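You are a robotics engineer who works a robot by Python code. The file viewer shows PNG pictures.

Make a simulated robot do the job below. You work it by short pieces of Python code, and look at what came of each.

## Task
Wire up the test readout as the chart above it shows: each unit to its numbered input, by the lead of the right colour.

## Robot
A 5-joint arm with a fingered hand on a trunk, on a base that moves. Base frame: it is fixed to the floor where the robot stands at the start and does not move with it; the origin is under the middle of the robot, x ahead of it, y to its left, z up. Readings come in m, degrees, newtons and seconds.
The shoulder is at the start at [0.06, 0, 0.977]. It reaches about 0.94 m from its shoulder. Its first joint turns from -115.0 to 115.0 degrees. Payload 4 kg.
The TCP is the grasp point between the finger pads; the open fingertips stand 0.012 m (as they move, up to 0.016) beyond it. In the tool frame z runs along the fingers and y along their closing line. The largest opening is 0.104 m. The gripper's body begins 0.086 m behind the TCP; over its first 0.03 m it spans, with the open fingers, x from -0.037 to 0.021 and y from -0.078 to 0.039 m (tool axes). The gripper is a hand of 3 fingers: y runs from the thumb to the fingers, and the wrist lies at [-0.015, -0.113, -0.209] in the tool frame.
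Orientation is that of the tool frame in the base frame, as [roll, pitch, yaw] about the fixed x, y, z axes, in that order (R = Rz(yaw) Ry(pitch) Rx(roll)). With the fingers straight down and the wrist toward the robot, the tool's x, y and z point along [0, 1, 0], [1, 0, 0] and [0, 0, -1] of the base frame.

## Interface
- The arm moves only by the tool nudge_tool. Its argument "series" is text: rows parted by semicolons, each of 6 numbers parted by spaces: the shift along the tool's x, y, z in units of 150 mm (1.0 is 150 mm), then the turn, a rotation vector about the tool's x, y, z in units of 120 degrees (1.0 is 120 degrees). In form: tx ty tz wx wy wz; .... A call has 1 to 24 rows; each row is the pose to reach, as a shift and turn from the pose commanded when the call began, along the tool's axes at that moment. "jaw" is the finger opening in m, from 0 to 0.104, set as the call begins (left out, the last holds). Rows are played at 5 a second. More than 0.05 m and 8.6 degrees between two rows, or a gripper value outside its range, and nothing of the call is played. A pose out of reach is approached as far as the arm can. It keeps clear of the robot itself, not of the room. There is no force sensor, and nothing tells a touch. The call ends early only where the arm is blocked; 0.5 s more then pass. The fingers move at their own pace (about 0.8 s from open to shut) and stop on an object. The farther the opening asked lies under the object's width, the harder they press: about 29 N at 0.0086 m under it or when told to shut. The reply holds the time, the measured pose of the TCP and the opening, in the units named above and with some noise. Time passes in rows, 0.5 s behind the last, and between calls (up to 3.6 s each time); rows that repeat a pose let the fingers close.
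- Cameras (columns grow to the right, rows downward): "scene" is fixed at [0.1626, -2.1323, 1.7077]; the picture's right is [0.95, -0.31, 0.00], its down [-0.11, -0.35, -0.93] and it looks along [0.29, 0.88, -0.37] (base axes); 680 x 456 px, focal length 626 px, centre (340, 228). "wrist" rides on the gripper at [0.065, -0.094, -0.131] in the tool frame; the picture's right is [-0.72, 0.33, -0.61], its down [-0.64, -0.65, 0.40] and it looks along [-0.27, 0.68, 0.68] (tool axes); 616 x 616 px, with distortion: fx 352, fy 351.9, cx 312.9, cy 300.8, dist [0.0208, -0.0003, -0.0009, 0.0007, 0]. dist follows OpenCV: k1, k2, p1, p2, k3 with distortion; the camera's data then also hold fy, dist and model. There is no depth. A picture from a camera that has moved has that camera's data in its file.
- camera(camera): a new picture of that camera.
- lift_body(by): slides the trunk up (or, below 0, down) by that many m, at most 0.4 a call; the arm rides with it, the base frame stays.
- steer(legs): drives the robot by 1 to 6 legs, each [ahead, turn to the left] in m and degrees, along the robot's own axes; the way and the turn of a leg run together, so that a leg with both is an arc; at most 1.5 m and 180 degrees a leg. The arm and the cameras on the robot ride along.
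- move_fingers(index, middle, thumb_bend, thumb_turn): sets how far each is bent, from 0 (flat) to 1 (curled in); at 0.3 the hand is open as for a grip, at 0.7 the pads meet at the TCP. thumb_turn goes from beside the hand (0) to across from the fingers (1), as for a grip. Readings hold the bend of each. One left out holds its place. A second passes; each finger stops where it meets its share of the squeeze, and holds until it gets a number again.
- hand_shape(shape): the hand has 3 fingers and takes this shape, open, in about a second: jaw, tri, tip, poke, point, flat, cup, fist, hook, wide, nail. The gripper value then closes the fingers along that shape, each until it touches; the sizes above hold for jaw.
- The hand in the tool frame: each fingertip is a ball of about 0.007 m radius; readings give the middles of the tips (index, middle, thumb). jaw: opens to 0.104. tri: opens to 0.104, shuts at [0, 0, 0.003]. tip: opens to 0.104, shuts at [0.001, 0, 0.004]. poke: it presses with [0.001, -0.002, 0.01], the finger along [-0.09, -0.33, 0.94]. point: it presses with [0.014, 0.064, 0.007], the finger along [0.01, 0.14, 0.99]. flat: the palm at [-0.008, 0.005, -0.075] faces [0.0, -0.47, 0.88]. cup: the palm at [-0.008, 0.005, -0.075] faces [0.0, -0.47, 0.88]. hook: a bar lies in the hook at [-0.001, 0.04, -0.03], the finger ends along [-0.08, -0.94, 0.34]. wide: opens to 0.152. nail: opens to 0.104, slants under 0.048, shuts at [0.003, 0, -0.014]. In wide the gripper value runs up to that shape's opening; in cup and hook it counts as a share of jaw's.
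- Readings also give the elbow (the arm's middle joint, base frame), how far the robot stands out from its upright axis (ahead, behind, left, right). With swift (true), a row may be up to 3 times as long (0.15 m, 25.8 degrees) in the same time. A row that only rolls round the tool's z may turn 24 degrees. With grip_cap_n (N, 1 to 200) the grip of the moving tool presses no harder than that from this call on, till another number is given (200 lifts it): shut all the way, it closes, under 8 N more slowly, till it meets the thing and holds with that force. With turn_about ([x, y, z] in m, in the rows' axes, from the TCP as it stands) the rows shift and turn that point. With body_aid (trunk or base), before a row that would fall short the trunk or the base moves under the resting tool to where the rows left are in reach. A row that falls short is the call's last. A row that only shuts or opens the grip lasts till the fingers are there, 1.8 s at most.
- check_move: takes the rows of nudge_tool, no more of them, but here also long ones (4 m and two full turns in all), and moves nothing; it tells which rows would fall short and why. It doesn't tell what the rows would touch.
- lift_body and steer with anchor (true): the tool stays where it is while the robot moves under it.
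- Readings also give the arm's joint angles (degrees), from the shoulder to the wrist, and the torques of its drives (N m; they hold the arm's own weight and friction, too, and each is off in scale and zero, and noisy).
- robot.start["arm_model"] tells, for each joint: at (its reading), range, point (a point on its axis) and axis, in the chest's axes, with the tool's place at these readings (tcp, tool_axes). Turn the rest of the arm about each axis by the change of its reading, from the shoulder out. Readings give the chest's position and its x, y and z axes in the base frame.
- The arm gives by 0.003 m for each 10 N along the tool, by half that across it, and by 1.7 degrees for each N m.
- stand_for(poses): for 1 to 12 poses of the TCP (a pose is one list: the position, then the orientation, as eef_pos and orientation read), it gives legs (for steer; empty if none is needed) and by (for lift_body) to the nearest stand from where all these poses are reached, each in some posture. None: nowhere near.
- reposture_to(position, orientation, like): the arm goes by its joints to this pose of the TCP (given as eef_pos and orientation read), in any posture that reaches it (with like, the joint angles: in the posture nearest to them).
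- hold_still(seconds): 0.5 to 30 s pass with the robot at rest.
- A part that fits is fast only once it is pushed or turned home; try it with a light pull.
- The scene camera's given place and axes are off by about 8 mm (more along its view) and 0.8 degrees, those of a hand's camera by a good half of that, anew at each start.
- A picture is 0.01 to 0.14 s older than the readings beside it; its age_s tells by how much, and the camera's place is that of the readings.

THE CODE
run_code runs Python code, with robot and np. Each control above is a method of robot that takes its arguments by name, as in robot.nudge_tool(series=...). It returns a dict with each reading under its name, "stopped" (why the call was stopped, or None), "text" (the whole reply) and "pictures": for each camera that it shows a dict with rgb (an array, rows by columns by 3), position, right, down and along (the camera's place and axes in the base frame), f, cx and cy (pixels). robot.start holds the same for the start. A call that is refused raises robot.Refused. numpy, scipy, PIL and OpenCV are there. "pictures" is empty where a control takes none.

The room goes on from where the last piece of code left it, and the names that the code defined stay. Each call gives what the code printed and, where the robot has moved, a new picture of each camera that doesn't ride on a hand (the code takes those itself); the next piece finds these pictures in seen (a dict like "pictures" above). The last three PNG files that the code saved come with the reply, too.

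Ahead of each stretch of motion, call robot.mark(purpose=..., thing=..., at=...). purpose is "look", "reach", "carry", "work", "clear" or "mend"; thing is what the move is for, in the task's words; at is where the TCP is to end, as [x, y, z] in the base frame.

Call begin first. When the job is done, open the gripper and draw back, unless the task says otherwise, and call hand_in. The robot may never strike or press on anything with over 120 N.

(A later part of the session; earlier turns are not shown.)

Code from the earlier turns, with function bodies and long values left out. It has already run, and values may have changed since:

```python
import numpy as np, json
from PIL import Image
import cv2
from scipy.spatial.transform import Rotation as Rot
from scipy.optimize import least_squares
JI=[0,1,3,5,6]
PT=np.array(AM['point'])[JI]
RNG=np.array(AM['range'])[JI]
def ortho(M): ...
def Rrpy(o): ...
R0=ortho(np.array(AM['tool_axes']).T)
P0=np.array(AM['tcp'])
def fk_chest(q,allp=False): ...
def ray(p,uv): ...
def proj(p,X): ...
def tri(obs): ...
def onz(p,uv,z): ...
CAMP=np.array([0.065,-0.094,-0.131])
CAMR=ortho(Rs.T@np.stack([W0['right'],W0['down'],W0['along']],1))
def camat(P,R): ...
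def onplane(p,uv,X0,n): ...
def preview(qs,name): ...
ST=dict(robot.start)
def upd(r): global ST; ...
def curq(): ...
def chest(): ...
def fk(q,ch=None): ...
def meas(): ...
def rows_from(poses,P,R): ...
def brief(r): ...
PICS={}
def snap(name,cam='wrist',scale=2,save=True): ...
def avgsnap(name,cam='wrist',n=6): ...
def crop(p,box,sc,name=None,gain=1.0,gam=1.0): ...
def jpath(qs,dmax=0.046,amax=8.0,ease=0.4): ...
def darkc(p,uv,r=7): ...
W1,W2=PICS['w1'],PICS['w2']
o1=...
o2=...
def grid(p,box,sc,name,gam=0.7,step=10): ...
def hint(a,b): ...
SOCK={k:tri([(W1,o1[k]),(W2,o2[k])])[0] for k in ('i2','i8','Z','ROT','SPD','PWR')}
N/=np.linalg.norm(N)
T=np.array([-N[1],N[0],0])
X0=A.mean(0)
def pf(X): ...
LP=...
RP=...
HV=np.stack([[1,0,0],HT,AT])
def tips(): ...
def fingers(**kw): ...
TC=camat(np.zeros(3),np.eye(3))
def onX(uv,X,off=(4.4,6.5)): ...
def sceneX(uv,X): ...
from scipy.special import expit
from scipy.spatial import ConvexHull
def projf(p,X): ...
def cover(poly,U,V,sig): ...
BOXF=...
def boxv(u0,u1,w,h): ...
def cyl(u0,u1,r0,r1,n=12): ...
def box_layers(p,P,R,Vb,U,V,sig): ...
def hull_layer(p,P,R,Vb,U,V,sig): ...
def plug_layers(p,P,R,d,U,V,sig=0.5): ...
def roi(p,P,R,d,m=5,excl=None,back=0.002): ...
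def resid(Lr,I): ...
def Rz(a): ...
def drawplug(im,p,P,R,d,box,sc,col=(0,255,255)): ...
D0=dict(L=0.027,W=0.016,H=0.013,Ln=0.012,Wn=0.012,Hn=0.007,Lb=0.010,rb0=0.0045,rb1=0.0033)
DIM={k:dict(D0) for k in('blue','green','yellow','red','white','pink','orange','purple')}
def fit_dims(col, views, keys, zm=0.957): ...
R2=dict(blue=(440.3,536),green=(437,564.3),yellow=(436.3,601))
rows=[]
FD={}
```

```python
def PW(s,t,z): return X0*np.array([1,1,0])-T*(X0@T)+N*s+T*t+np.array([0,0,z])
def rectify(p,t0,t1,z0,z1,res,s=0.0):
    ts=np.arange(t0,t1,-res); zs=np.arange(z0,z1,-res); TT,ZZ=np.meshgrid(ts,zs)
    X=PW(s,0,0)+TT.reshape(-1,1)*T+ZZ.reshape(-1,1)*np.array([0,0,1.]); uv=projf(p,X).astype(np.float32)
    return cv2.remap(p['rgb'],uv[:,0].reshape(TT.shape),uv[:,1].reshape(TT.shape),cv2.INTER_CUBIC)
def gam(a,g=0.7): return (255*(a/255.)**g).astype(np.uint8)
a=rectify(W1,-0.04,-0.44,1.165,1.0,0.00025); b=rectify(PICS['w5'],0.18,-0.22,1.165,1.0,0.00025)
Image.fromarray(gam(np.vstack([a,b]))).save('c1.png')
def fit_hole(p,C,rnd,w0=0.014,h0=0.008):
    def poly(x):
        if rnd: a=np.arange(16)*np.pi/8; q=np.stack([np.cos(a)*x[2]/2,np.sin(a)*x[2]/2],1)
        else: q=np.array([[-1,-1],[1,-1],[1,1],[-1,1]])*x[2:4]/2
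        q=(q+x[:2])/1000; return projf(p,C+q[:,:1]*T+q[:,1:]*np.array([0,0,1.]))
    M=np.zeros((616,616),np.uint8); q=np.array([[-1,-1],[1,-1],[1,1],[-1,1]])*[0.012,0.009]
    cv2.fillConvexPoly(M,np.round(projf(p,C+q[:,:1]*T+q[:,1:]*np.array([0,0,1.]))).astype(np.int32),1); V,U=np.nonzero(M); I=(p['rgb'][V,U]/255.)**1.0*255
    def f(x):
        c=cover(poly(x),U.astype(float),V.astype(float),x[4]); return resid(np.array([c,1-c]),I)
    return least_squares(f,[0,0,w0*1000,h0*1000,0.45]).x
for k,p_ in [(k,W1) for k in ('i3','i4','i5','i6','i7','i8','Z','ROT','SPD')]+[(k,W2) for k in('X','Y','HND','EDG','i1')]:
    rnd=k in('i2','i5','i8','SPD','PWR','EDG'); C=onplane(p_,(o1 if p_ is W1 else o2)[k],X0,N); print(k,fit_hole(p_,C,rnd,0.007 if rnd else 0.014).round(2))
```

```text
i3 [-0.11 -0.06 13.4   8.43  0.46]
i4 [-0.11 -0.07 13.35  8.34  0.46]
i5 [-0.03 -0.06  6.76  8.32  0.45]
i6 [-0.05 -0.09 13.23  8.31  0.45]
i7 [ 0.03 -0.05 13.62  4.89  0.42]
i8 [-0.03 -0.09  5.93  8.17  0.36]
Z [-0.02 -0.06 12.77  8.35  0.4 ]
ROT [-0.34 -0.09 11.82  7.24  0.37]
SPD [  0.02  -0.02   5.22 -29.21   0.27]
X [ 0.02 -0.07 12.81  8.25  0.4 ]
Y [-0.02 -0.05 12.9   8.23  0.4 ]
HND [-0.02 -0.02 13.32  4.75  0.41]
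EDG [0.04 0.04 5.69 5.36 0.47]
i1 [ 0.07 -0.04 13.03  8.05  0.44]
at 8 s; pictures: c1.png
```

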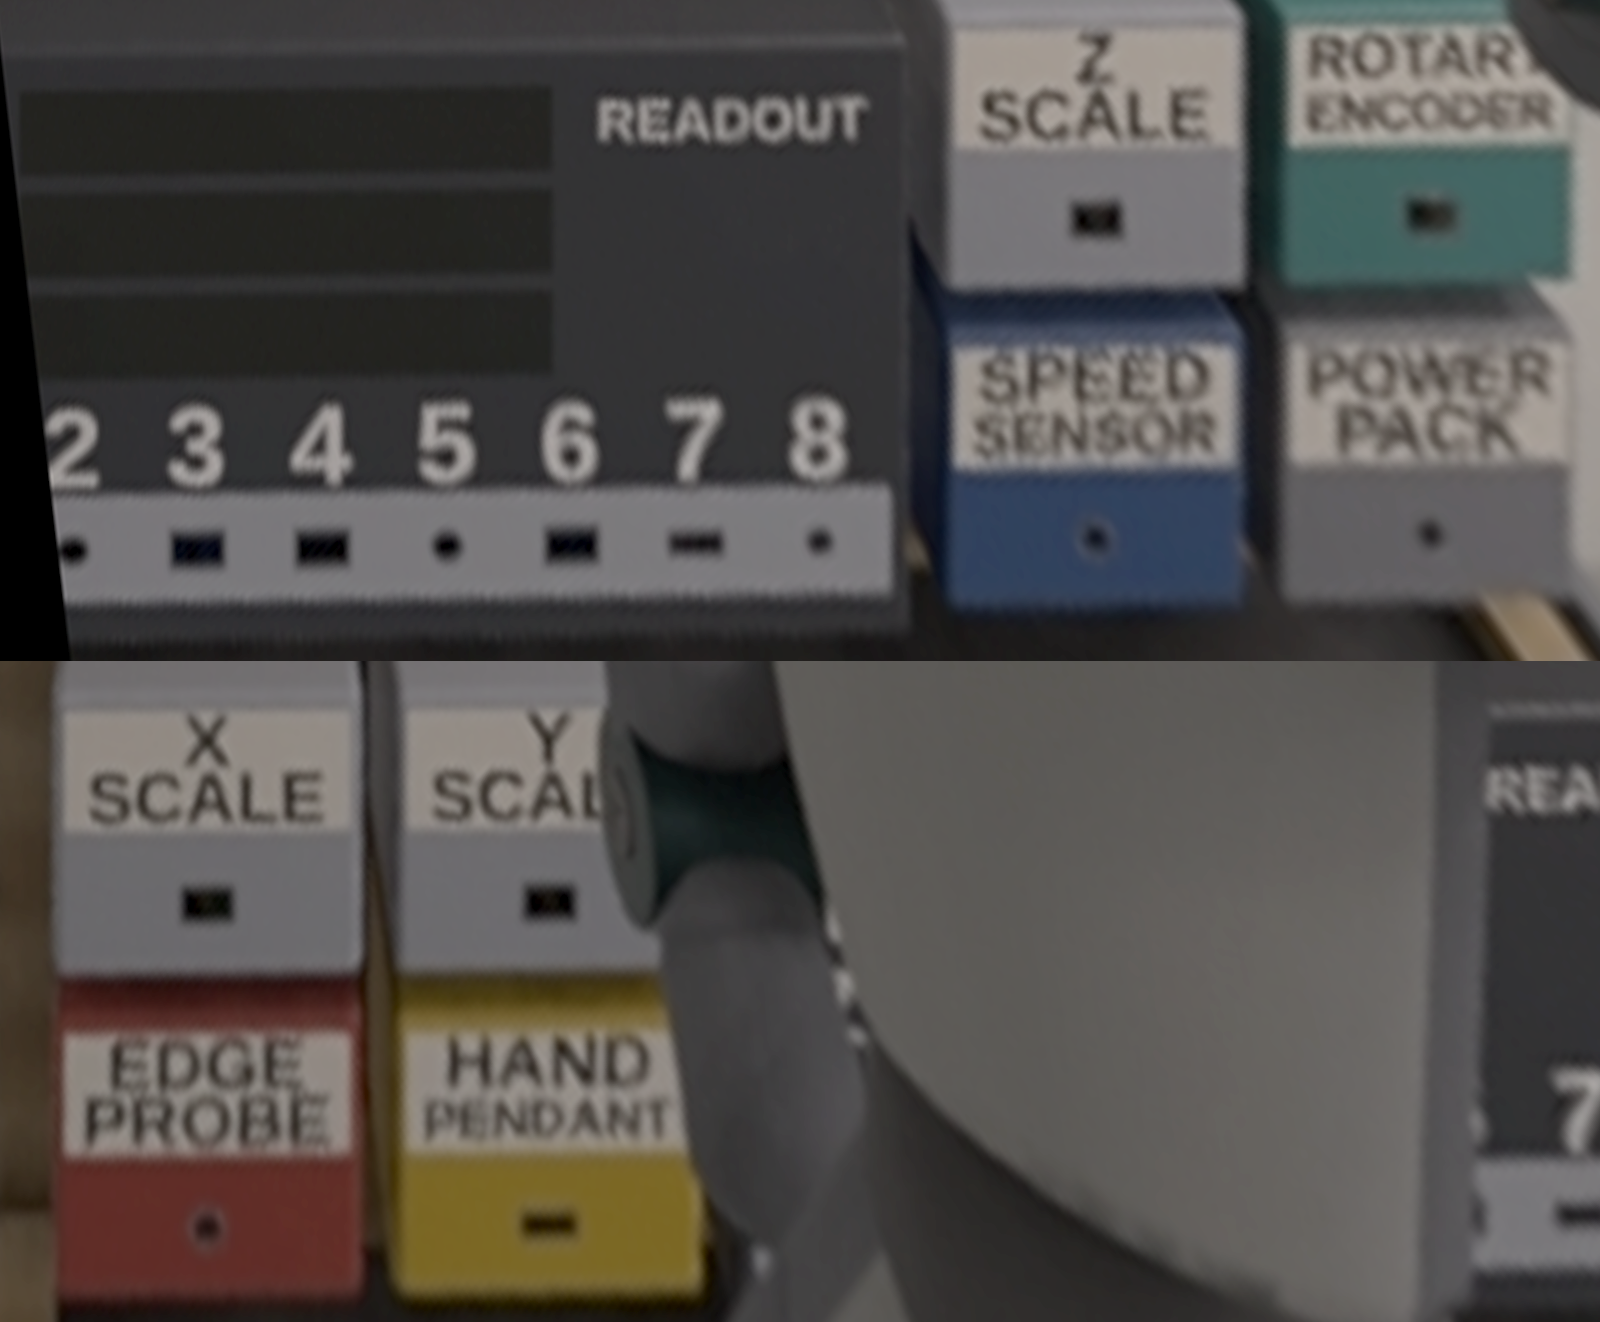

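```python
IDX={0.70:[(6,3.2,7.4),(7.5,17,-2),(10,39,-14)],0.73:[(5.2,-0.2,0.1),(7,16,-5.5),(10,39,-16)],0.77:[(4.5,-1.7,-10.8),(6.5,14.5,-11),(9.5,38,-17)]}
def idx_pts(b):
    ks=sorted(IDX); A=np.array([IDX[k] for k in ks],float); return np.array([[np.interp(b,ks,A[:,i,j]) for j in range(3)] for i in range(3)]+[(12,70,-49)])
def thumb_pts(Xt,H):
    D=-2.4+0.75*(H+8.2)-Xt*Xt/280; tip=np.array([Xt,H,D]); ang=np.radians(np.interp(H,[-48,-35,-8],[38,30,15])); d=np.array([Xt/130,-np.sin(ang),np.cos(ang)]); d/=np.linalg.norm(d)
    return np.array([tip,tip-21*d,[Xt*0.45,-3+ (H+30)*0.2,-69],[4,25,-100]])
MID=np.array([(-13,15,-33),(-17,36,-15),(-18,75,-49)],float)
def Rhand(lam,beta,psi):
    """columns: X,H,D in the plug frame (u fwd, v left, w up); psi=0: H level, to the right"""
    l,b=np.radians([lam,beta]); D=np.array([np.sin(l)*np.cos(b),np.sin(l)*np.sin(b),-np.cos(l)])
    v=np.array([0,-1.,0]); H=v-(v@D)*D; H/=np.linalg.norm(H); X=np.cross(H,D); s,c=np.sin(np.radians(psi)),np.cos(np.radians(psi))
    return np.stack([c*X-s*H,s*X+c*H,D],1)
def evalp(lam,beta,psi,b,W=16,Hh=11.5,du=0):
    Rh=Rhand(lam,beta,psi); I=idx_pts(b); org=np.array([0,-W/2-7,7.3])-Rh@I[0]
    Iw=I@Rh.T+org; Mw=MID@Rh.T+org
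    def contact(Xt):
        for H in np.arange(-48,-5,0.2):
            Tw=thumb_pts(Xt,H)@Rh.T+org; S=Tw[0]+np.linspace(0,1,30)[:,None]*(Tw[1]-Tw[0])
            C=np.stack([S[:,0],np.clip(S[:,1],-W/2,W/2),np.clip(S[:,2],0,Hh)],1); dd=np.linalg.norm(S-C,axis=1); i=dd.argmin()
            if dd[i]<7: return Tw,C[i],(C[i]-S[i])/dd[i],H
        return None
    best=None
    for Xt in np.arange(0,40,1.5):
        c=contact(Xt)
        if c and (best is None or abs(c[1][0]-du)<abs(best[1][1][0]-du)): best=(Xt,c)
    if best is None: return None
    Xt,(Tw,C,n,H)=best; f=np.array([0,-W/2,7.3])-C; f/=np.linalg.norm(f)
    cam=Rh@(HV@CAMP*1000)+org
    return 'lam %d beta %d psi %d b %.2f | Xt %.0f Ht %.0f thumb tip %s cu %.1f normal %.0f fric_t %.0f fric_i %.0f | mat: DIP %.1f PIP %.1f midPIP %.1f | fwd: PIP %.0f MCP %.0f | cam %s'%(lam,beta,psi,b,Xt,H,Tw[0].round(0),C[0],np.degrees(np.arctan2(-n[2],-n[1])),np.degrees(np.arccos(n@f)),np.degrees(np.arccos(-f[1])),Iw[1,2]-7.5,Iw[2,2]-8.5,Mw[1,2]-9,Iw[2,0]+8.5,Iw[3,0]+10,cam.round(0))
for lam in (35,45,55):
  for beta in (0,-15):
    for psi in (15,25,35):
      for b in (0.74,0.77): print(evalp(lam,beta,psi,b))
```

```text
lam 35 beta 0 psi 15 b 0.74 | Xt 16 Ht -20 thumb tip [-0.  6. 18.] cu -0.3 normal 90 fric_t 74 fric_i 16 | mat: DIP 6.7 PIP 18.5 midPIP 1.7 | fwd: PIP 13 MCP 4 | cam [-43.  -4. 171.]
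lam 35 beta 0 psi 15 b 0.77 | Xt 16 Ht -28 thumb tip [-0. 13. 16.] cu -0.2 normal 40 fric_t 26 fric_i 15 | mat: DIP 3.5 PIP 12.5 midPIP -4.6 | fwd: PIP 17 MCP 9 | cam [-37.  -5. 165.]
lam 35 beta 0 psi 25 b 0.74 | Xt 21 Ht -18 thumb tip [ 1.  7. 18.] cu 1.0 normal 90 fric_t 75 fric_i 16 | mat: DIP 8.2 PIP 22.0 midPIP 5.9 | fwd: PIP 18 MCP 13 | cam [-45.   6. 169.]
lam 35 beta 0 psi 25 b 0.77 | Xt 21 Ht -26 thumb tip [ 0. 14. 15.] cu 0.2 normal 33 fric_t 18 fric_i 15 | mat: DIP 4.9 PIP 16.1 midPIP -0.3 | fwd: PIP 22 MCP 18 | cam [-39.   6. 163.]
lam 35 beta 0 psi 35 b 0.74 | Xt 24 Ht -18 thumb tip [-1. 10. 18.] cu -0.9 normal 71 fric_t 56 fric_i 15 | mat: DIP 9.5 PIP 25.2 midPIP 10.1 | fwd: PIP 22 MCP 21 | cam [-49.  16. 167.]
lam 35 beta 0 psi 35 b 0.77 | Xt 26 Ht -23 thumb tip [ 1. 14. 14.] cu 1.0 normal 29 fric_t 14 fric_i 15 | mat: DIP 6.2 PIP 19.3 midPIP 4.0 | fwd: PIP 27 MCP 27 | cam [-43.  15. 161.]
lam 35 beta -15 psi 15 b 0.74 | Xt 16 Ht -24 thumb tip [-1. 12. 17.] cu -0.6 normal 55 fric_t 41 fric_i 15 | mat: DIP 8.5 PIP 22.8 midPIP 6.9 | fwd: PIP 10 MCP -1 | cam [-38.  20. 169.]
lam 35 beta -15 psi 15 b 0.77 | Xt 15 Ht -29 thumb tip [ 0. 15. 12.] cu -1.1 normal 25 fric_t 11 fric_i 15 | mat: DIP 5.3 PIP 16.9 midPIP 0.7 | fwd: PIP 14 MCP 5 | cam [-33.  18. 163.]
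lam 35 beta -15 psi 25 b 0.74 | Xt 21 Ht -22 thumb tip [ 0. 13. 17.] cu 0.2 normal 48 fric_t 34 fric_i 15 | mat: DIP 9.8 PIP 25.9 midPIP 11.1 | fwd: PIP 16 MCP 9 | cam [-40.  30. 166.]
lam 35 beta -15 psi 25 b 0.77 | Xt 21 Ht -27 thumb tip [ 2. 15. 12.] cu 0.8 normal 23 fric_t 9 fric_i 15 | mat: DIP 6.5 PIP 20.0 midPIP 5.1 | fwd: PIP 20 MCP 14 | cam [-34.  28. 160.]
lam 35 beta -15 psi 35 b 0.74 | Xt 24 Ht -21 thumb tip [-1. 14. 15.] cu -0.7 normal 34 fric_t 19 fric_i 15 | mat: DIP 10.8 PIP 28.4 midPIP 15.3 | fwd: PIP 20 MCP 18 | cam [-43.  39. 162.]
lam 35 beta -15 psi 35 b 0.77 | Xt 24 Ht -25 thumb tip [ 1. 16. 10.] cu -0.8 normal 19 fric_t 5 fric_i 15 | mat: DIP 7.6 PIP 22.6 midPIP 9.3 | fwd: PIP 25 MCP 23 | cam [-37.  37. 156.]
lam 45 beta 0 psi 15 b 0.74 | Xt 18 Ht -17 thumb tip [ 1.  4. 18.] cu 0.5 normal 90 fric_t 71 fric_i 19 | mat: DIP 7.0 PIP 18.9 midPIP -1.3 | fwd: PIP 9 MCP -5 | cam [-70.  -4. 161.]
lam 45 beta 0 psi 15 b 0.77 | Xt 18 Ht -27 thumb tip [ 0. 13. 17.] cu 0.0 normal 48 fric_t 34 fric_i 15 | mat: DIP 4.3 PIP 13.9 midPIP -6.5 | fwd: PIP 15 MCP 1 | cam [-64.  -5. 156.]
lam 45 beta 0 psi 25 b 0.74 | Xt 21 Ht -18 thumb tip [-1.  8. 18.] cu -1.1 normal 90 fric_t 75 fric_i 16 | mat: DIP 8.8 PIP 23.3 midPIP 3.9 | fwd: PIP 14 MCP 3 | cam [-72.   6. 159.]
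lam 45 beta 0 psi 25 b 0.77 | Xt 22 Ht -24 thumb tip [ 1. 13. 16.] cu 0.8 normal 41 fric_t 26 fric_i 15 | mat: DIP 6.1 PIP 18.3 midPIP -1.2 | fwd: PIP 19 MCP 9 | cam [-66.   6. 154.]
lam 45 beta 0 psi 35 b 0.74 | Xt 26 Ht -15 thumb tip [ 1.  9. 18.] cu 0.7 normal 84 fric_t 69 fric_i 15 | mat: DIP 10.4 PIP 27.2 midPIP 9.1 | fwd: PIP 18 MCP 10 | cam [-76.  16. 156.]
lam 45 beta 0 psi 35 b 0.77 | Xt 26 Ht -23 thumb tip [ 0. 14. 14.] cu -0.7 normal 34 fric_t 19 fric_i 15 | mat: DIP 7.7 PIP 22.2 midPIP 4.1 | fwd: PIP 23 MCP 16 | cam [-69.  15. 151.]
lam 45 beta -15 psi 15 b 0.74 | Xt 18 Ht -23 thumb tip [-0. 12. 17.] cu -0.2 normal 56 fric_t 42 fric_i 15 | mat: DIP 9.0 PIP 23.6 midPIP 4.2 | fwd: PIP 5 MCP -12 | cam [-64.  25. 159.]
lam 45 beta -15 psi 15 b 0.77 | Xt 16 Ht -29 thumb tip [ 2. 15. 12.] cu -0.4 normal 23 fric_t 9 fric_i 15 | mat: DIP 6.2 PIP 18.6 midPIP -0.9 | fwd: PIP 10 MCP -6 | cam [-58.  23. 154.]
lam 45 beta -15 psi 25 b 0.74 | Xt 22 Ht -21 thumb tip [ 1. 13. 17.] cu 0.8 normal 50 fric_t 35 fric_i 15 | mat: DIP 10.6 PIP 27.5 midPIP 9.5 | fwd: PIP 10 MCP -3 | cam [-65.  35. 156.]
lam 45 beta -15 psi 25 b 0.77 | Xt 21 Ht -27 thumb tip [ 2. 16. 11.] cu -0.3 normal 21 fric_t 7 fric_i 15 | mat: DIP 7.8 PIP 22.4 midPIP 4.5 | fwd: PIP 15 MCP 3 | cam [-59.  33. 151.]
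lam 45 beta -15 psi 35 b 0.74 | Xt 26 Ht -20 thumb tip [ 0. 14. 15.] cu 0.4 normal 33 fric_t 19 fric_i 15 | mat: DIP 11.9 PIP 30.7 midPIP 14.7 | fwd: PIP 15 MCP 5 | cam [-67.  44. 151.]
lam 45 beta -15 psi 35 b 0.77 | Xt 26 Ht -24 thumb tip [ 3. 16. 10.] cu 0.6 normal 18 fric_t 4 fric_i 15 | mat: DIP 9.1 PIP 25.8 midPIP 9.7 | fwd: PIP 20 MCP 11 | cam [-61.  42. 146.]
lam 55 beta 0 psi 15 b 0.74 | Xt 18 Ht -17 thumb tip [-2.  5. 18.] cu -1.7 normal 90 fric_t 72 fric_i 20 | mat: DIP 7.1 PIP 18.8 midPIP -4.3 | fwd: PIP 6 MCP -14 | cam [-96.  -4. 147.]
lam 55 beta 0 psi 15 b 0.77 | Xt 20 Ht -25 thumb tip [ 0. 12. 17.] cu 0.1 normal 59 fric_t 44 fric_i 15 | mat: DIP 4.9 PIP 14.7 midPIP -8.3 | fwd: PIP 12 MCP -6 | cam [-89.  -5. 143.]
lam 55 beta 0 psi 25 b 0.74 | Xt 21 Ht -20 thumb tip [-5. 10. 18.] cu -4.9 normal 77 fric_t 64 fric_i 22 | mat: DIP 9.2 PIP 23.8 midPIP 1.7 | fwd: PIP 9 MCP -7 | cam [-98.   6. 144.]
lam 55 beta 0 psi 25 b 0.77 | Xt 22 Ht -24 thumb tip [-1. 13. 16.] cu -0.7 normal 41 fric_t 26 fric_i 15 | mat: DIP 7.0 PIP 19.8 midPIP -2.2 | fwd: PIP 16 MCP -0 | cam [-90.   6. 140.]
lam 55 beta 0 psi 35 b 0.74 | Xt 26 Ht -16 thumb tip [-2.  9. 18.] cu -2.0 normal 79 fric_t 64 fric_i 16 | mat: DIP 11.1 PIP 28.3 midPIP 7.8 | fwd: PIP 13 MCP -1 | cam [-100.   16.  141.]
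lam 55 beta 0 psi 35 b 0.77 | Xt 27 Ht -21 thumb tip [ 1. 14. 16.] cu 1.1 normal 35 fric_t 21 fric_i 15 | mat: DIP 8.9 PIP 24.4 midPIP 4.0 | fwd: PIP 19 MCP 6 | cam [-93.  15. 137.]
lam 55 beta -15 psi 15 b 0.74 | Xt 20 Ht -22 thumb tip [ 0. 11. 18.] cu 0.2 normal 63 fric_t 49 fric_i 15 | mat: DIP 9.0 PIP 23.2 midPIP 0.9 | fwd: PIP 0 MCP -23 | cam [-89.  30. 145.]
lam 55 beta -15 psi 15 b 0.77 | Xt 18 Ht -28 thumb tip [ 3. 15. 13.] cu 0.9 normal 24 fric_t 10 fric_i 15 | mat: DIP 6.8 PIP 19.2 midPIP -3.0 | fwd: PIP 6 MCP -17 | cam [-82.  27. 141.]
lam 55 beta -15 psi 25 b 0.74 | Xt 22 Ht -21 thumb tip [-0. 13. 16.] cu -0.3 normal 45 fric_t 30 fric_i 15 | mat: DIP 10.9 PIP 27.8 midPIP 7.0 | fwd: PIP 4 MCP -16 | cam [-89.  40. 141.]
lam 55 beta -15 psi 25 b 0.77 | Xt 22 Ht -26 thumb tip [ 3. 15. 12.] cu 1.2 normal 22 fric_t 8 fric_i 15 | mat: DIP 8.6 PIP 23.8 midPIP 3.2 | fwd: PIP 10 MCP -9 | cam [-82.  37. 137.]
lam 55 beta -15 psi 35 b 0.74 | Xt 26 Ht -20 thumb tip [-0. 14. 15.] cu -0.5 normal 28 fric_t 13 fric_i 15 | mat: DIP 12.5 PIP 31.8 midPIP 13.1 | fwd: PIP 8 MCP -9 | cam [-90.  49. 136.]
lam 55 beta -15 psi 35 b 0.77 | Xt 26 Ht -24 thumb tip [ 3. 16. 10.] cu -1.1 normal 21 fric_t 8 fric_i 15 | mat: DIP 10.3 PIP 27.8 midPIP 9.3 | fwd: PIP 14 MCP -2 | cam [-83.  46. 132.]
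at 8 s; pictures: none, as the robot has not moved
```

```python
def ik(P,R,ch=None,q0=None,pt=np.zeros(3),wr=0.05):
    ch=ch if ch is not None else chest()
    def f(q):
        Pq,Rq=fk(q,ch); return np.concatenate([Pq+Rq@pt-P,wr*Rot.from_matrix(Rq@R.T).as_rotvec()])*1000
    q0=np.array(q0 if q0 is not None else curq(),float)
    s_=least_squares(f,np.clip(q0,RNG[:,0]+.6,RNG[:,1]-.6),bounds=(RNG[:,0]+.5,RNG[:,1]-.5),xtol=1e-10,ftol=1e-10); e=s_.fun
    return s_.x,np.linalg.norm(e[:3]),np.degrees(np.linalg.norm(e[3:])/1000/wr)
def ik_lean(P,pt,lam,j7,ch=None):
    """joints that put tool point pt at P with the roll axis leaning lam from straight down and roll j7"""
    c,A=ch if ch is not None else chest(); Pc=A.T@(P-c)
    def mk(x): return np.array([x[0],x[1],x[2],180-lam-x[1]-x[2],j7])
    def f(x):
        Pq,Rq=fk_chest(mk(x)); return (Pq+Rq@pt-Pc)*1000
    s_=least_squares(f,[-np.degrees(np.arctan2(Pc[1],Pc[0]-0.06)),30,70],bounds=([-112,-18,2],[112,155,147])); return mk(s_.x),np.linalg.norm(s_.fun)
PIN=HV.T@np.array([12.5,-14,-13])/1000
def pose_pinch(P,yaw,lam,psi,ch=None,pt=PIN):
    """pinch point at P, plug heading yaw; returns q, beta"""
    c,A=ch if ch is not None else chest(); sh=c+A@[0.06,0,0]; beta=np.degrees(np.arctan2(P[1]-sh[1],P[0]-sh[0]))-yaw
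    for _ in range(12):
        R=Rz(yaw)@Rhand(lam,beta,psi)@HV; W=P-R@pt+R@(R0.T@(PT[3]-P0)); beta=np.degrees(np.arctan2(W[1]-sh[1],W[0]-sh[0]))-yaw
    q,e,er=ik(P,R,(c,A),q0=[-(beta+yaw),30,70,50,60],pt=pt); return q,beta,e,er,R
YAWN=np.degrees(np.arctan2(N[1],N[0]))
for bx,bz in ((0,0),(0.07,0.0),(0.07,0.10)):
    ch=(np.array([bx,0,0.977+bz]),np.eye(3)); print(bx,bz)
    for k in ('X','HND','i1','i4','i7','Z','ROT'):
        q,b,e,er,R=pose_pinch(SOCK[k]-N*0.018,YAWN,50,27,ch); print('  ',k,q.round(0),round(b,1),round(e,1),round(er,1))
    for nm,P,yaw,lam in (('greenL',np.array([0.67,0.18,0.965]),98,18),('stage',np.array([0.69,0.1,0.965]),22,50),('stage front',np.array([0.53,-0.1,0.965]),0,50)):
        q,b,e,er,R=pose_pinch(P,yaw,lam,27,ch); print('  ',nm,q.round(0),round(b,1),round(e,1),round(er,1))
    for nm,P in (('blueR',[0.78,-0.315,0.965]),('purpleL',[0.46,0.15,0.965])): print('  ',nm,ik_lean(np.array(P),np.zeros(3),30,0,ch))
```

```text
0 0
   X [-12.  32.  63.  34.  67.] 6.1 0.0 0.0
   HND [-5. 32. 76. 22. 63.] -0.5 0.0 0.0
   i1 [ 0. 32. 75. 23. 59.] -6.0 0.0 0.0
   i4 [ 7. 34. 71. 24. 54.] -13.2 0.0 0.0
   i7 [14. 39. 63. 28. 50.] -20.0 0.0 0.0
   Z [21. 54. 22. 54. 45.] -26.7 0.0 0.0
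   ROT [26. 61. 12. 48. 43.] -31.7 2.0 8.8
   greenL [-16.  44.  52.  66. -19.] -82.5 0.0 0.0
   stage [ -4.  21. 103.   6.  51.] -18.0 0.0 0.0
   stage front [ 19.  -3. 134.  -1.  51.] -18.7 0.0 0.0
   blueR (array([24.7732, 67.0382, 12.2993, 70.6625,  0.    ]), np.float64(31.312643278045506))
   purpleL (array([-18.529 ,  -4.8571, 122.5853,  32.2717,   0.    ]), np.float64(3.3422138886441676e-13))
0.07 0.0
   X [-13.  19.  83.  28.  68.] 7.3 0.0 0.0
   HND [-6. 21. 94. 16. 63.] 0.0 0.0 0.0
   i1 [ 0. 20. 93. 16. 59.] -6.1 0.0 0.0
   i4 [ 8. 22. 90. 17. 54.] -14.0 0.0 0.0
   i7 [16. 26. 84. 20. 49.] -21.4 0.0 0.0
   Z [23. 32. 61. 37. 44.] -28.6 0.0 0.0
   ROT [28. 43. 42. 45. 40.] -34.0 0.0 0.0
   greenL [-17.  30.  76.  56. -17.] -80.7 0.0 0.0
   stage [ -4.  11. 117.   2.  52.] -17.5 0.0 0.0
   stage front [ 22. -15. 145.   0.  49.] -21.6 0.0 0.1
   blueR (array([27.0527, 48.4196, 45.6587, 55.9217,  0.    ]), np.float64(1.1102230246251565e-13))
   purpleL (array([-22.0542, -16.0941, 132.9779,  33.1161,   0.    ]), np.float64(4.379755957367587e-13))
0.07 0.1
   X [-13.  23.  94.  13.  68.] 7.3 0.0 0.0
   HND [ -6.  28. 101.   2.  63.] 0.0 0.0 0.0
   i1 [  0.  27. 100.   2.  59.] -6.1 0.0 0.0
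   i4 [ 8. 29. 97.  4. 54.] -14.0 0.0 0.0
   i7 [16. 32. 91.  7. 49.] -21.4 0.0 0.0
   Z [23. 33. 74. 22. 44.] -28.6 0.0 0.0
   ROT [28. 41. 61. 28. 40.] -34.0 0.0 0.0
   greenL [-17.  35.  84.  43. -17.] -80.7 0.0 0.0
   stage [ -4.  22. 122. -14.  52.] -17.5 0.0 0.0
   stage front [ 22.   1. 146. -12.  47.] -21.6 1.4 6.4
   blueR (array([27.0527, 50.8153, 57.5273, 41.6573,  0.    ]), np.float64(3.682193206295148e-13))
   purpleL (array([-22.0542,  -5.577 , 142.1787,  13.3982,   0.    ]), np.float64(1.8619006149354548e-13))
at 8 s; pictures: none, as the robot has not moved
```

```python
for lam in (15,22):
    for psi in (25,30,35): print(evalp(lam,-81,psi,0.77))
robot.mark(purpose='reach',thing='green lead',at=[0.628,0.139,1.322])
r=upd(robot.steer(legs=[[0.06,0]])); brief(r); print(r['robot x, y, heading'],r['chest axes'])
r=fingers(thumb_bend=0.42); brief(r)
crop(avgsnap('w6',n=8),(0,0,616,616),2,'c1.png',gam=0.7)
```

```text
lam 15 beta -81 psi 25 b 0.77 | Xt 16 Ht -29 thumb tip [-1. 16.  8.] cu -0.5 normal 14 fric_t 2 fric_i 15 | mat: DIP 3.9 PIP 14.3 midPIP 13.3 | fwd: PIP 29 MCP 45 | cam [ 51.  43. 150.]
lam 15 beta -81 psi 30 b 0.77 | Xt 20 Ht -28 thumb tip [-0. 16.  7.] cu 0.2 normal 10 fric_t 5 fric_i 15 | mat: DIP 3.7 PIP 13.9 midPIP 13.5 | fwd: PIP 32 MCP 50 | cam [ 49.  48. 148.]
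lam 15 beta -81 psi 35 b 0.77 | Xt 21 Ht -27 thumb tip [-1. 16.  7.] cu -0.5 normal 12 fric_t 3 fric_i 15 | mat: DIP 3.5 PIP 13.5 midPIP 13.6 | fwd: PIP 35 MCP 55 | cam [ 47.  53. 147.]
lam 22 beta -81 psi 25 b 0.77 | Xt 16 Ht -29 thumb tip [-0. 16.  4.] cu -0.3 normal 8 fric_t 7 fric_i 15 | mat: DIP 5.6 PIP 18.4 midPIP 17.9 | fwd: PIP 29 MCP 43 | cam [ 49.  60. 143.]
lam 22 beta -81 psi 30 b 0.77 | Xt 20 Ht -28 thumb tip [ 0. 16.  3.] cu 0.5 normal 3 fric_t 12 fric_i 15 | mat: DIP 5.4 PIP 17.8 midPIP 18.2 | fwd: PIP 32 MCP 49 | cam [ 47.  64. 141.]
lam 22 beta -81 psi 35 b 0.77 | Xt 21 Ht -27 thumb tip [-1. 16.  3.] cu -0.1 normal 5 fric_t 9 fric_i 15 | mat: DIP 5.2 PIP 17.2 midPIP 18.4 | fwd: PIP 34 MCP 54 | cam [ 44.  69. 139.]
t 9.4 stopped None pos [0.6287, 0.1379, 1.3218] ori [173.3, -7.2, 95.4] gap 0.0157 q [-13.   10.1  49.9  75.8  10.4] chest [0.0605, -0.0007, 0.9768] tq [  0.98 -13.12  -7.57  -0.93  -0.12]
[0.0608, 0.0023, 0.0] [[1.0, 0.0, -0.0006], [0.0, 1.0, -0.0001], [0.0006, 0.0001, 1.0]]
bend [0.77, 1.0, 0.45, 0.88] stopped None gap 0.0279 
 tips tool [[4.5, -7.8, -7.6], [-10.0, -7.5, -57.9], [22.6, -45.8, 1.8]] 
 XHD [[4.5, -1.7, -10.8], [-10.0, 28.9, -50.8], [22.6, -37.7, -26.1]]
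t 10.3 stopped None pos [0.6268, 0.1387, 1.3219] ori [173.3, -7.2, 95.4] gap 0.0279 q [-13.   10.1  49.9  75.8  10.4] chest [0.06, -0.0007, 0.9768] tq [  1.09 -13.05  -7.23  -1.03  -0.15]
at 10 s; pictures: scene, c1.png
```

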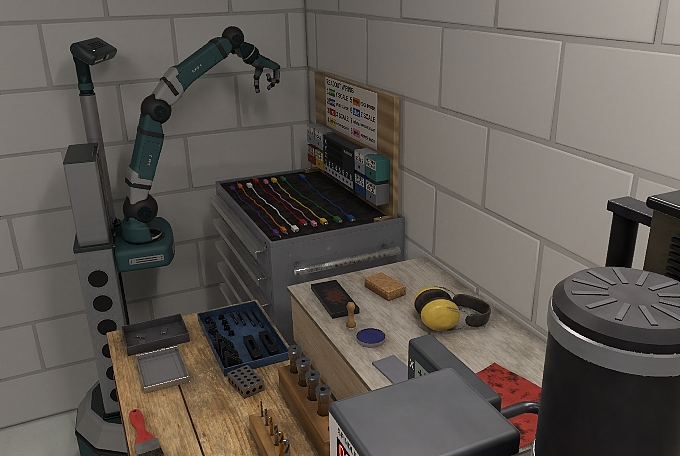

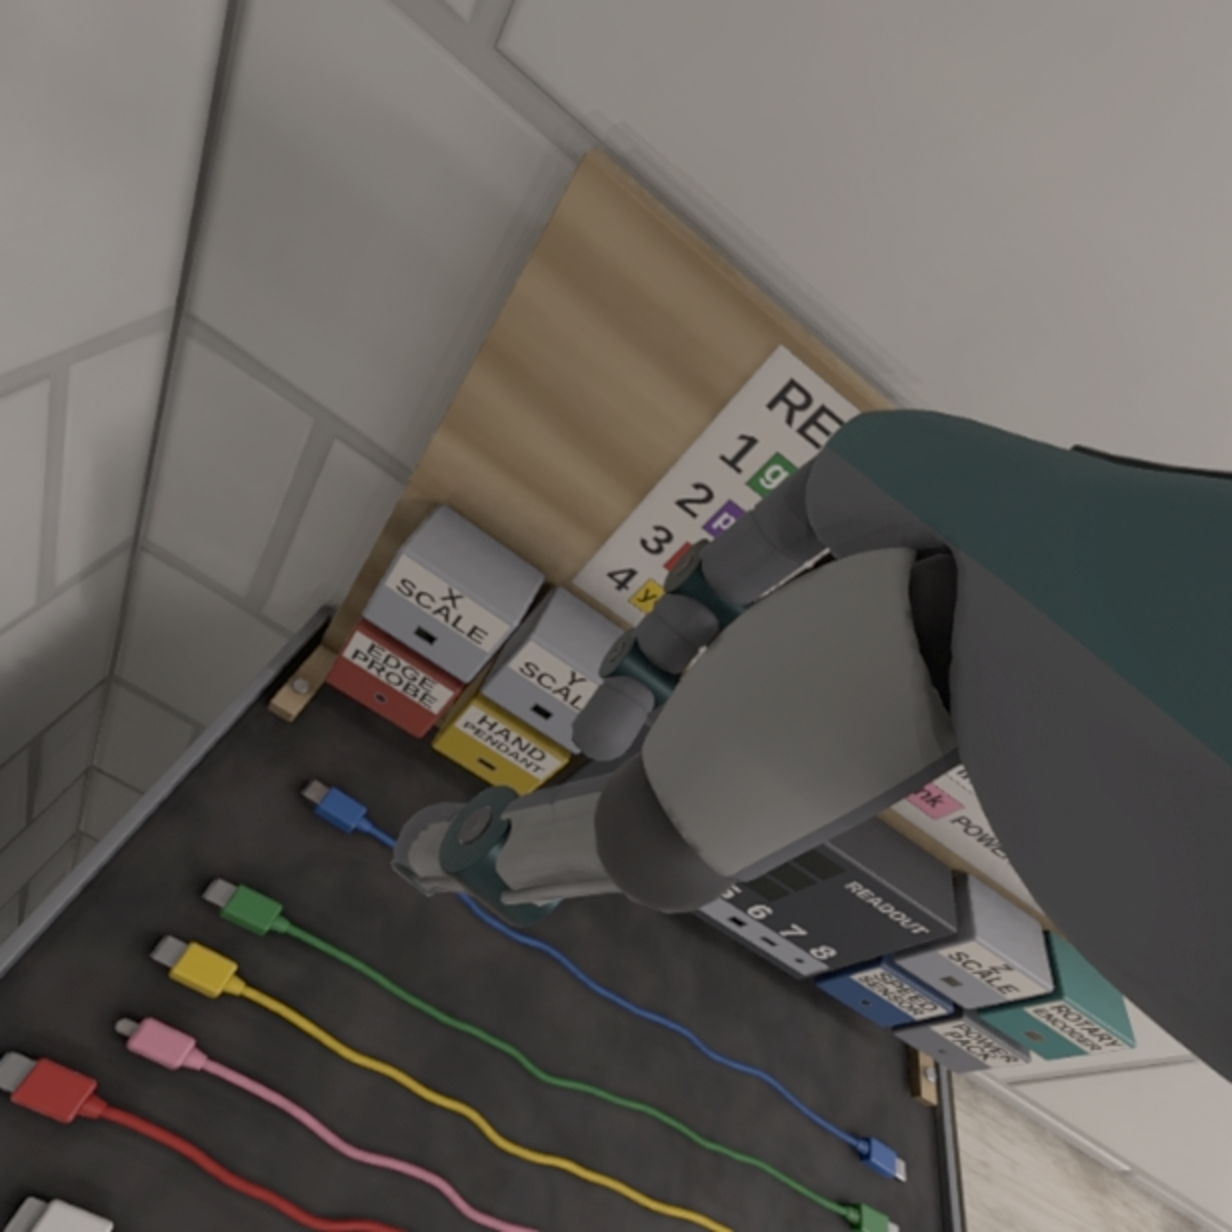

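```python
from scipy.interpolate import PchipInterpolator
CH0=(np.array([0.060,-0.0008,0.9770]),np.eye(3))
def chest():
    c=np.array(ST['chest position']); c0=CH0[0].copy()
    if abs(c[2]-c0[2])>0.002: c0[2]=c[2]
    return c0,np.eye(3)
def rdist(Ra,Rb): return np.degrees(Rot.from_matrix(Ra.T@Rb).magnitude())
def jpath(qs,dmax=0.047,amax=8.2,ease=0.35,slow_end=0.0,slow_start=0.0):
    qs=np.array(qs,float); Fk=[fk(q) for q in qs]
    seg=[max(np.linalg.norm(Fk[i+1][0]-Fk[i][0])/dmax,rdist(Fk[i][1],Fk[i+1][1])/amax,1e-3)**0.7 for i in range(len(qs)-1)]
    kn=np.concatenate([[0],np.cumsum(seg)]); u=np.linspace(0,kn[-1],60*(len(qs)-1)+1)
    Q=PchipInterpolator(kn,qs)(u) if len(qs)>2 else qs[0]+(qs[1]-qs[0])*(u/kn[-1])[:,None]
    F=[fk(q) for q in Q]
    dl=np.array([np.linalg.norm(F[i+1][0]-F[i][0]) for i in range(len(F)-1)]); da=np.array([rdist(F[i][1],F[i+1][1]) for i in range(len(F)-1)])
    L=np.cumsum(dl); lim=np.full(len(dl),dmax)
    if slow_end: lim=np.minimum(lim,slow_end+0.9*(L[-1]-L))
    if slow_start: lim=np.minimum(lim,slow_start+0.9*L)
    c=np.concatenate([[0],np.cumsum(np.maximum(dl/lim,da/amax))]); 
    # half-size first and last row
    n=max(1,int(np.ceil(c[-1]+(1 if c[-1]>1.5 else 0)))); w=np.ones(n)
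    if c[-1]>1.5: w[0]=w[-1]=0.5
    ss=np.cumsum(w)/w.sum()
    return [np.array([np.interp(s_*c[-1],c,Q[:,j]) for j in range(5)]) for s_ in ss]
def fused(p=None):
    Ps=[meas()[0],fk(curq())[0]];Rs_=[meas()[1],fk(curq())[1]]
    if p is not None:
        M=ortho(np.stack([p['right'],p['down'],p['along']],1)); Rt=M@CAMR0.T; Rs_.append(Rt); Ps.append(p['position']-Rt@CAMP0)
    return np.average(Ps,0,weights=[1,0.6,1][:len(Ps)]),Rot.from_matrix(np.array(Rs_)).mean().as_matrix()
_r=[];_p=[]
for p in [PICS[k] for k in('w1','w2','w3','w6')]:
    R_=Rrpy(p['st']['orientation']); _r.append(R_.T@ortho(np.stack([p['right'],p['down'],p['along']],1))); _p.append(R_.T@(p['position']-p['st']['eef_pos']))
CAMR0=Rot.from_matrix(np.array(_r+[CAMR])).mean().as_matrix(); CAMP0=np.array([0.0652,-0.0941,-0.1312]); print(np.mean(_p,0))
CMD=fused(PICS['w6']); QC=ik(*CMD)[0]
def play(Qs,jaw=None,cap=None,hold=0,quiet=False):
    global CMD,QC
    poses=[fk(q) for q in Qs]; poses+= [poses[-1]]*hold; Qs=list(Qs)+[Qs[-1]]*hold
    while poses:
        n=len(poses) if len(poses)<=24 else int(np.ceil(len(poses)/np.ceil(len(poses)/24)))
        part,poses=poses[:n],poses[n:]; kw={}
        if jaw is not None: kw['jaw']=jaw; jaw=None
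        if cap is not None: kw['grip_cap_n']=cap; cap=None
        r=upd(robot.nudge_tool(series=rows_from(part,*CMD),**kw)); CMD=part[-1]; QC=Qs[n-1]; Qs=Qs[n:]
        Pm,Rm=fused(); err=(Pm-CMD[0])*1000
        if not quiet or r['stopped']: print('t %.1f rows %d stopped %s | err mm %s deg %s | q %s gap %s'%(r['time_s'],len(part),r['stopped'],err.round(1),Rot.from_matrix(Rm@CMD[1].T).as_rotvec(degrees=True).round(2),curq(),r['finger_gap']))
        if r['stopped']: print(r['text']); return r
    return r
def mark(purpose,thing,q): robot.mark(purpose=purpose,thing=thing,at=[round(float(v),4) for v in fk(q)[0]])
ZM=0.957
Pg,Rg=FD['green'][1][0]; yawg=97.9
Ppin=Pg-Rg[:,0]*0.016; Ppin[2]=ZM+0.009
qh,b,e,er,R=pose_pinch(Ppin+[0,0,0.055],yawg,12,33); print(qh,b,e,er)
Qs=jpath([QC,qh]); print(len(Qs),[fk(q)[0].round(3).tolist() for q in Qs])
mark('reach','green lead, left plug',qh)
r=play(Qs,hold=1)
crop(avgsnap('w7',n=8),(0,0,616,616),2,'c1.png',gam=0.7)
```

```text
[ 0.0655 -0.0941 -0.1315]
[-17.7814  36.8581  55.3066  75.8418 -22.9003] -80.1196623450892 1.4840653169338908e-06 0.00010396612280511752
8 [[0.637, 0.143, 1.302], [0.654, 0.151, 1.26], [0.668, 0.158, 1.216], [0.679, 0.165, 1.172], [0.686, 0.171, 1.127], [0.691, 0.176, 1.081], [0.692, 0.181, 1.035], [0.692, 0.183, 1.012]]
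t 12.5 rows 9 stopped None | err mm [ 0.2  0.7 -0.5] deg [-0.06  0.    0.09] | q [-17.8  36.9  55.3  75.8 -23. ] gap 0.0284
at 12 s; pictures: scene, c1.png
```

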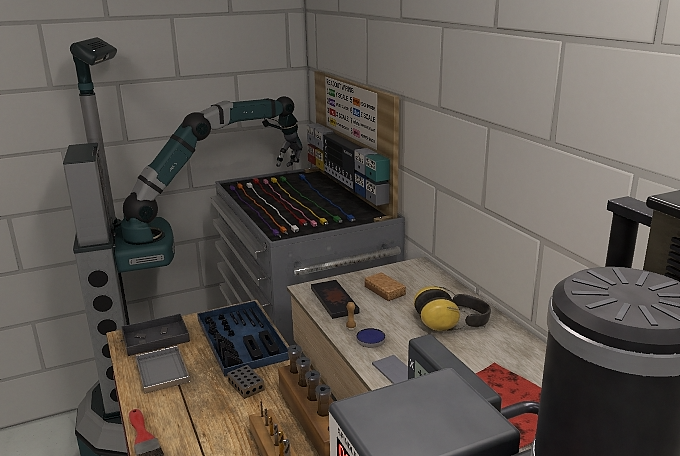

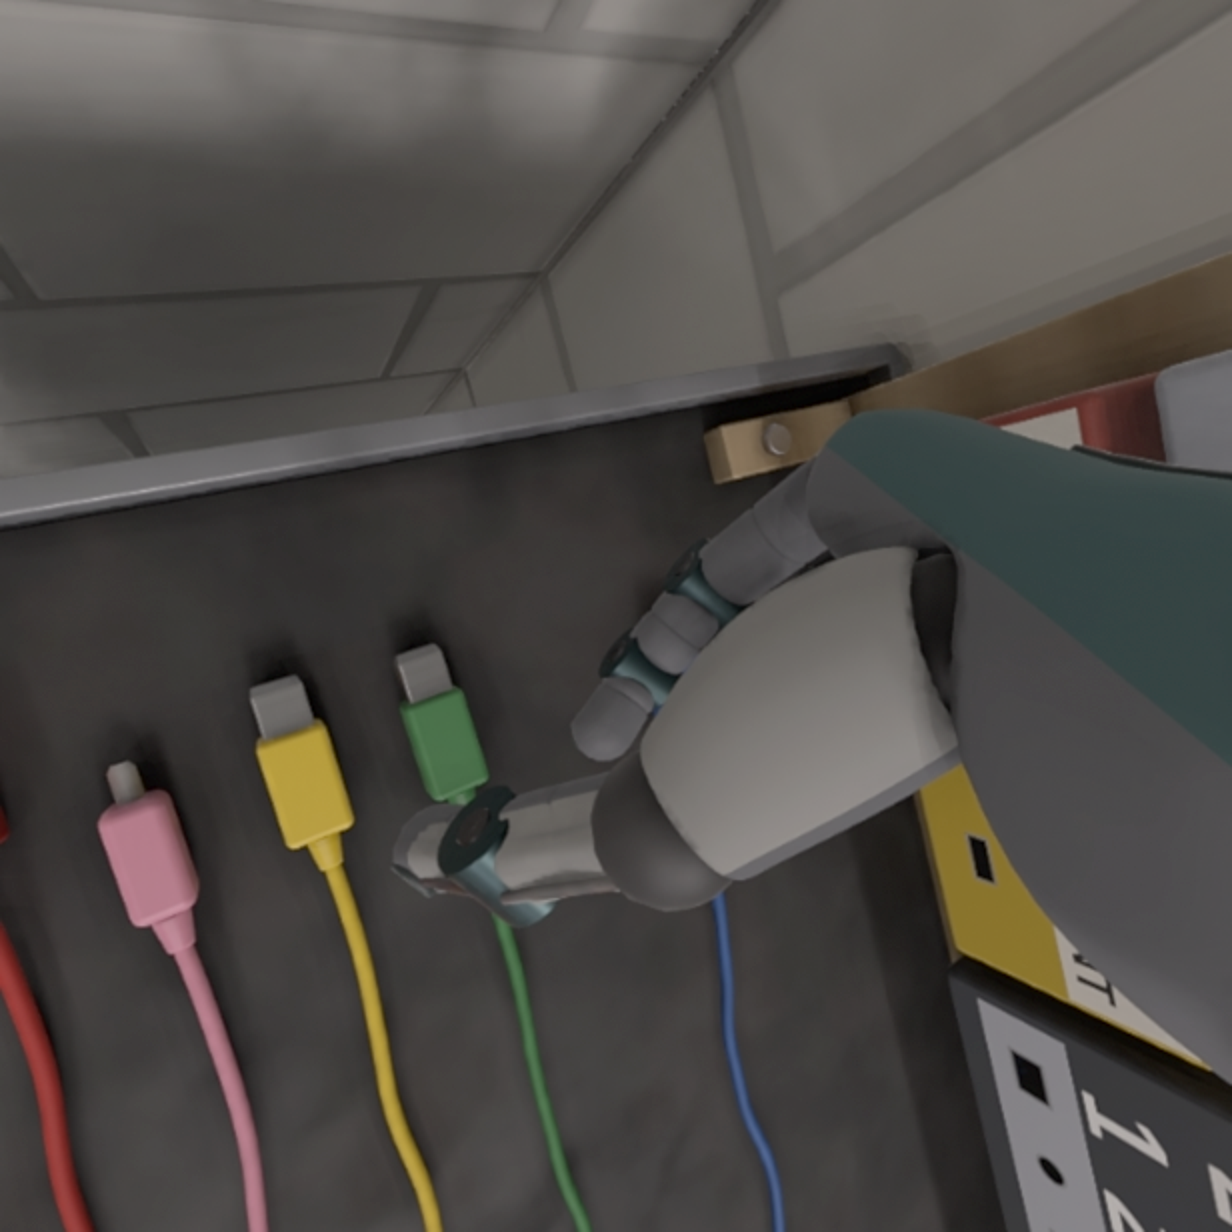

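```python
W6,W7=PICS['w6'],PICS['w7']
a=np.array(crop(W7,(40,310,260,480),6,gam=0.7)); Image.fromarray(a).save('c1.png')
b=np.array(crop(W7,(465,400,565,610),7,gam=0.7)); 
c=gam(rectify(W7,0.07,-0.075,1.055,1.005,0.0001)); Image.fromarray(c).save('c2.png')
for k in ('HND','i1','i2'): print(k,proj(W7,SOCK[k]))
for k in SOCK: print(k,proj(W6,SOCK[k])[0].round(1),end='; ')
```

```text
HND [[501.9235 426.0323]]
i1 [[526.5381 535.8632]]
i2 [[535.8073 582.1109]]
i2 [302.4 417.2]; i8 [399.8 478.6]; Z [475.8 488.9]; ROT [517.1 516.2]; SPD [433.1 499.7]; PWR [471.6 524. ]; i3 [319.1 428.1]; i4 [335.9 438.6]; i5 [352.5 449. ]; i6 [368.5 459.1]; i7 [384.4 469.1]; X [213.8 315.5]; Y [271.6 353.6]; EDG [191.2 346.9]; HND [243.9 379.8]; i1 [285.2 405.8];
at 12 s; pictures: c1.png, c2.png
```

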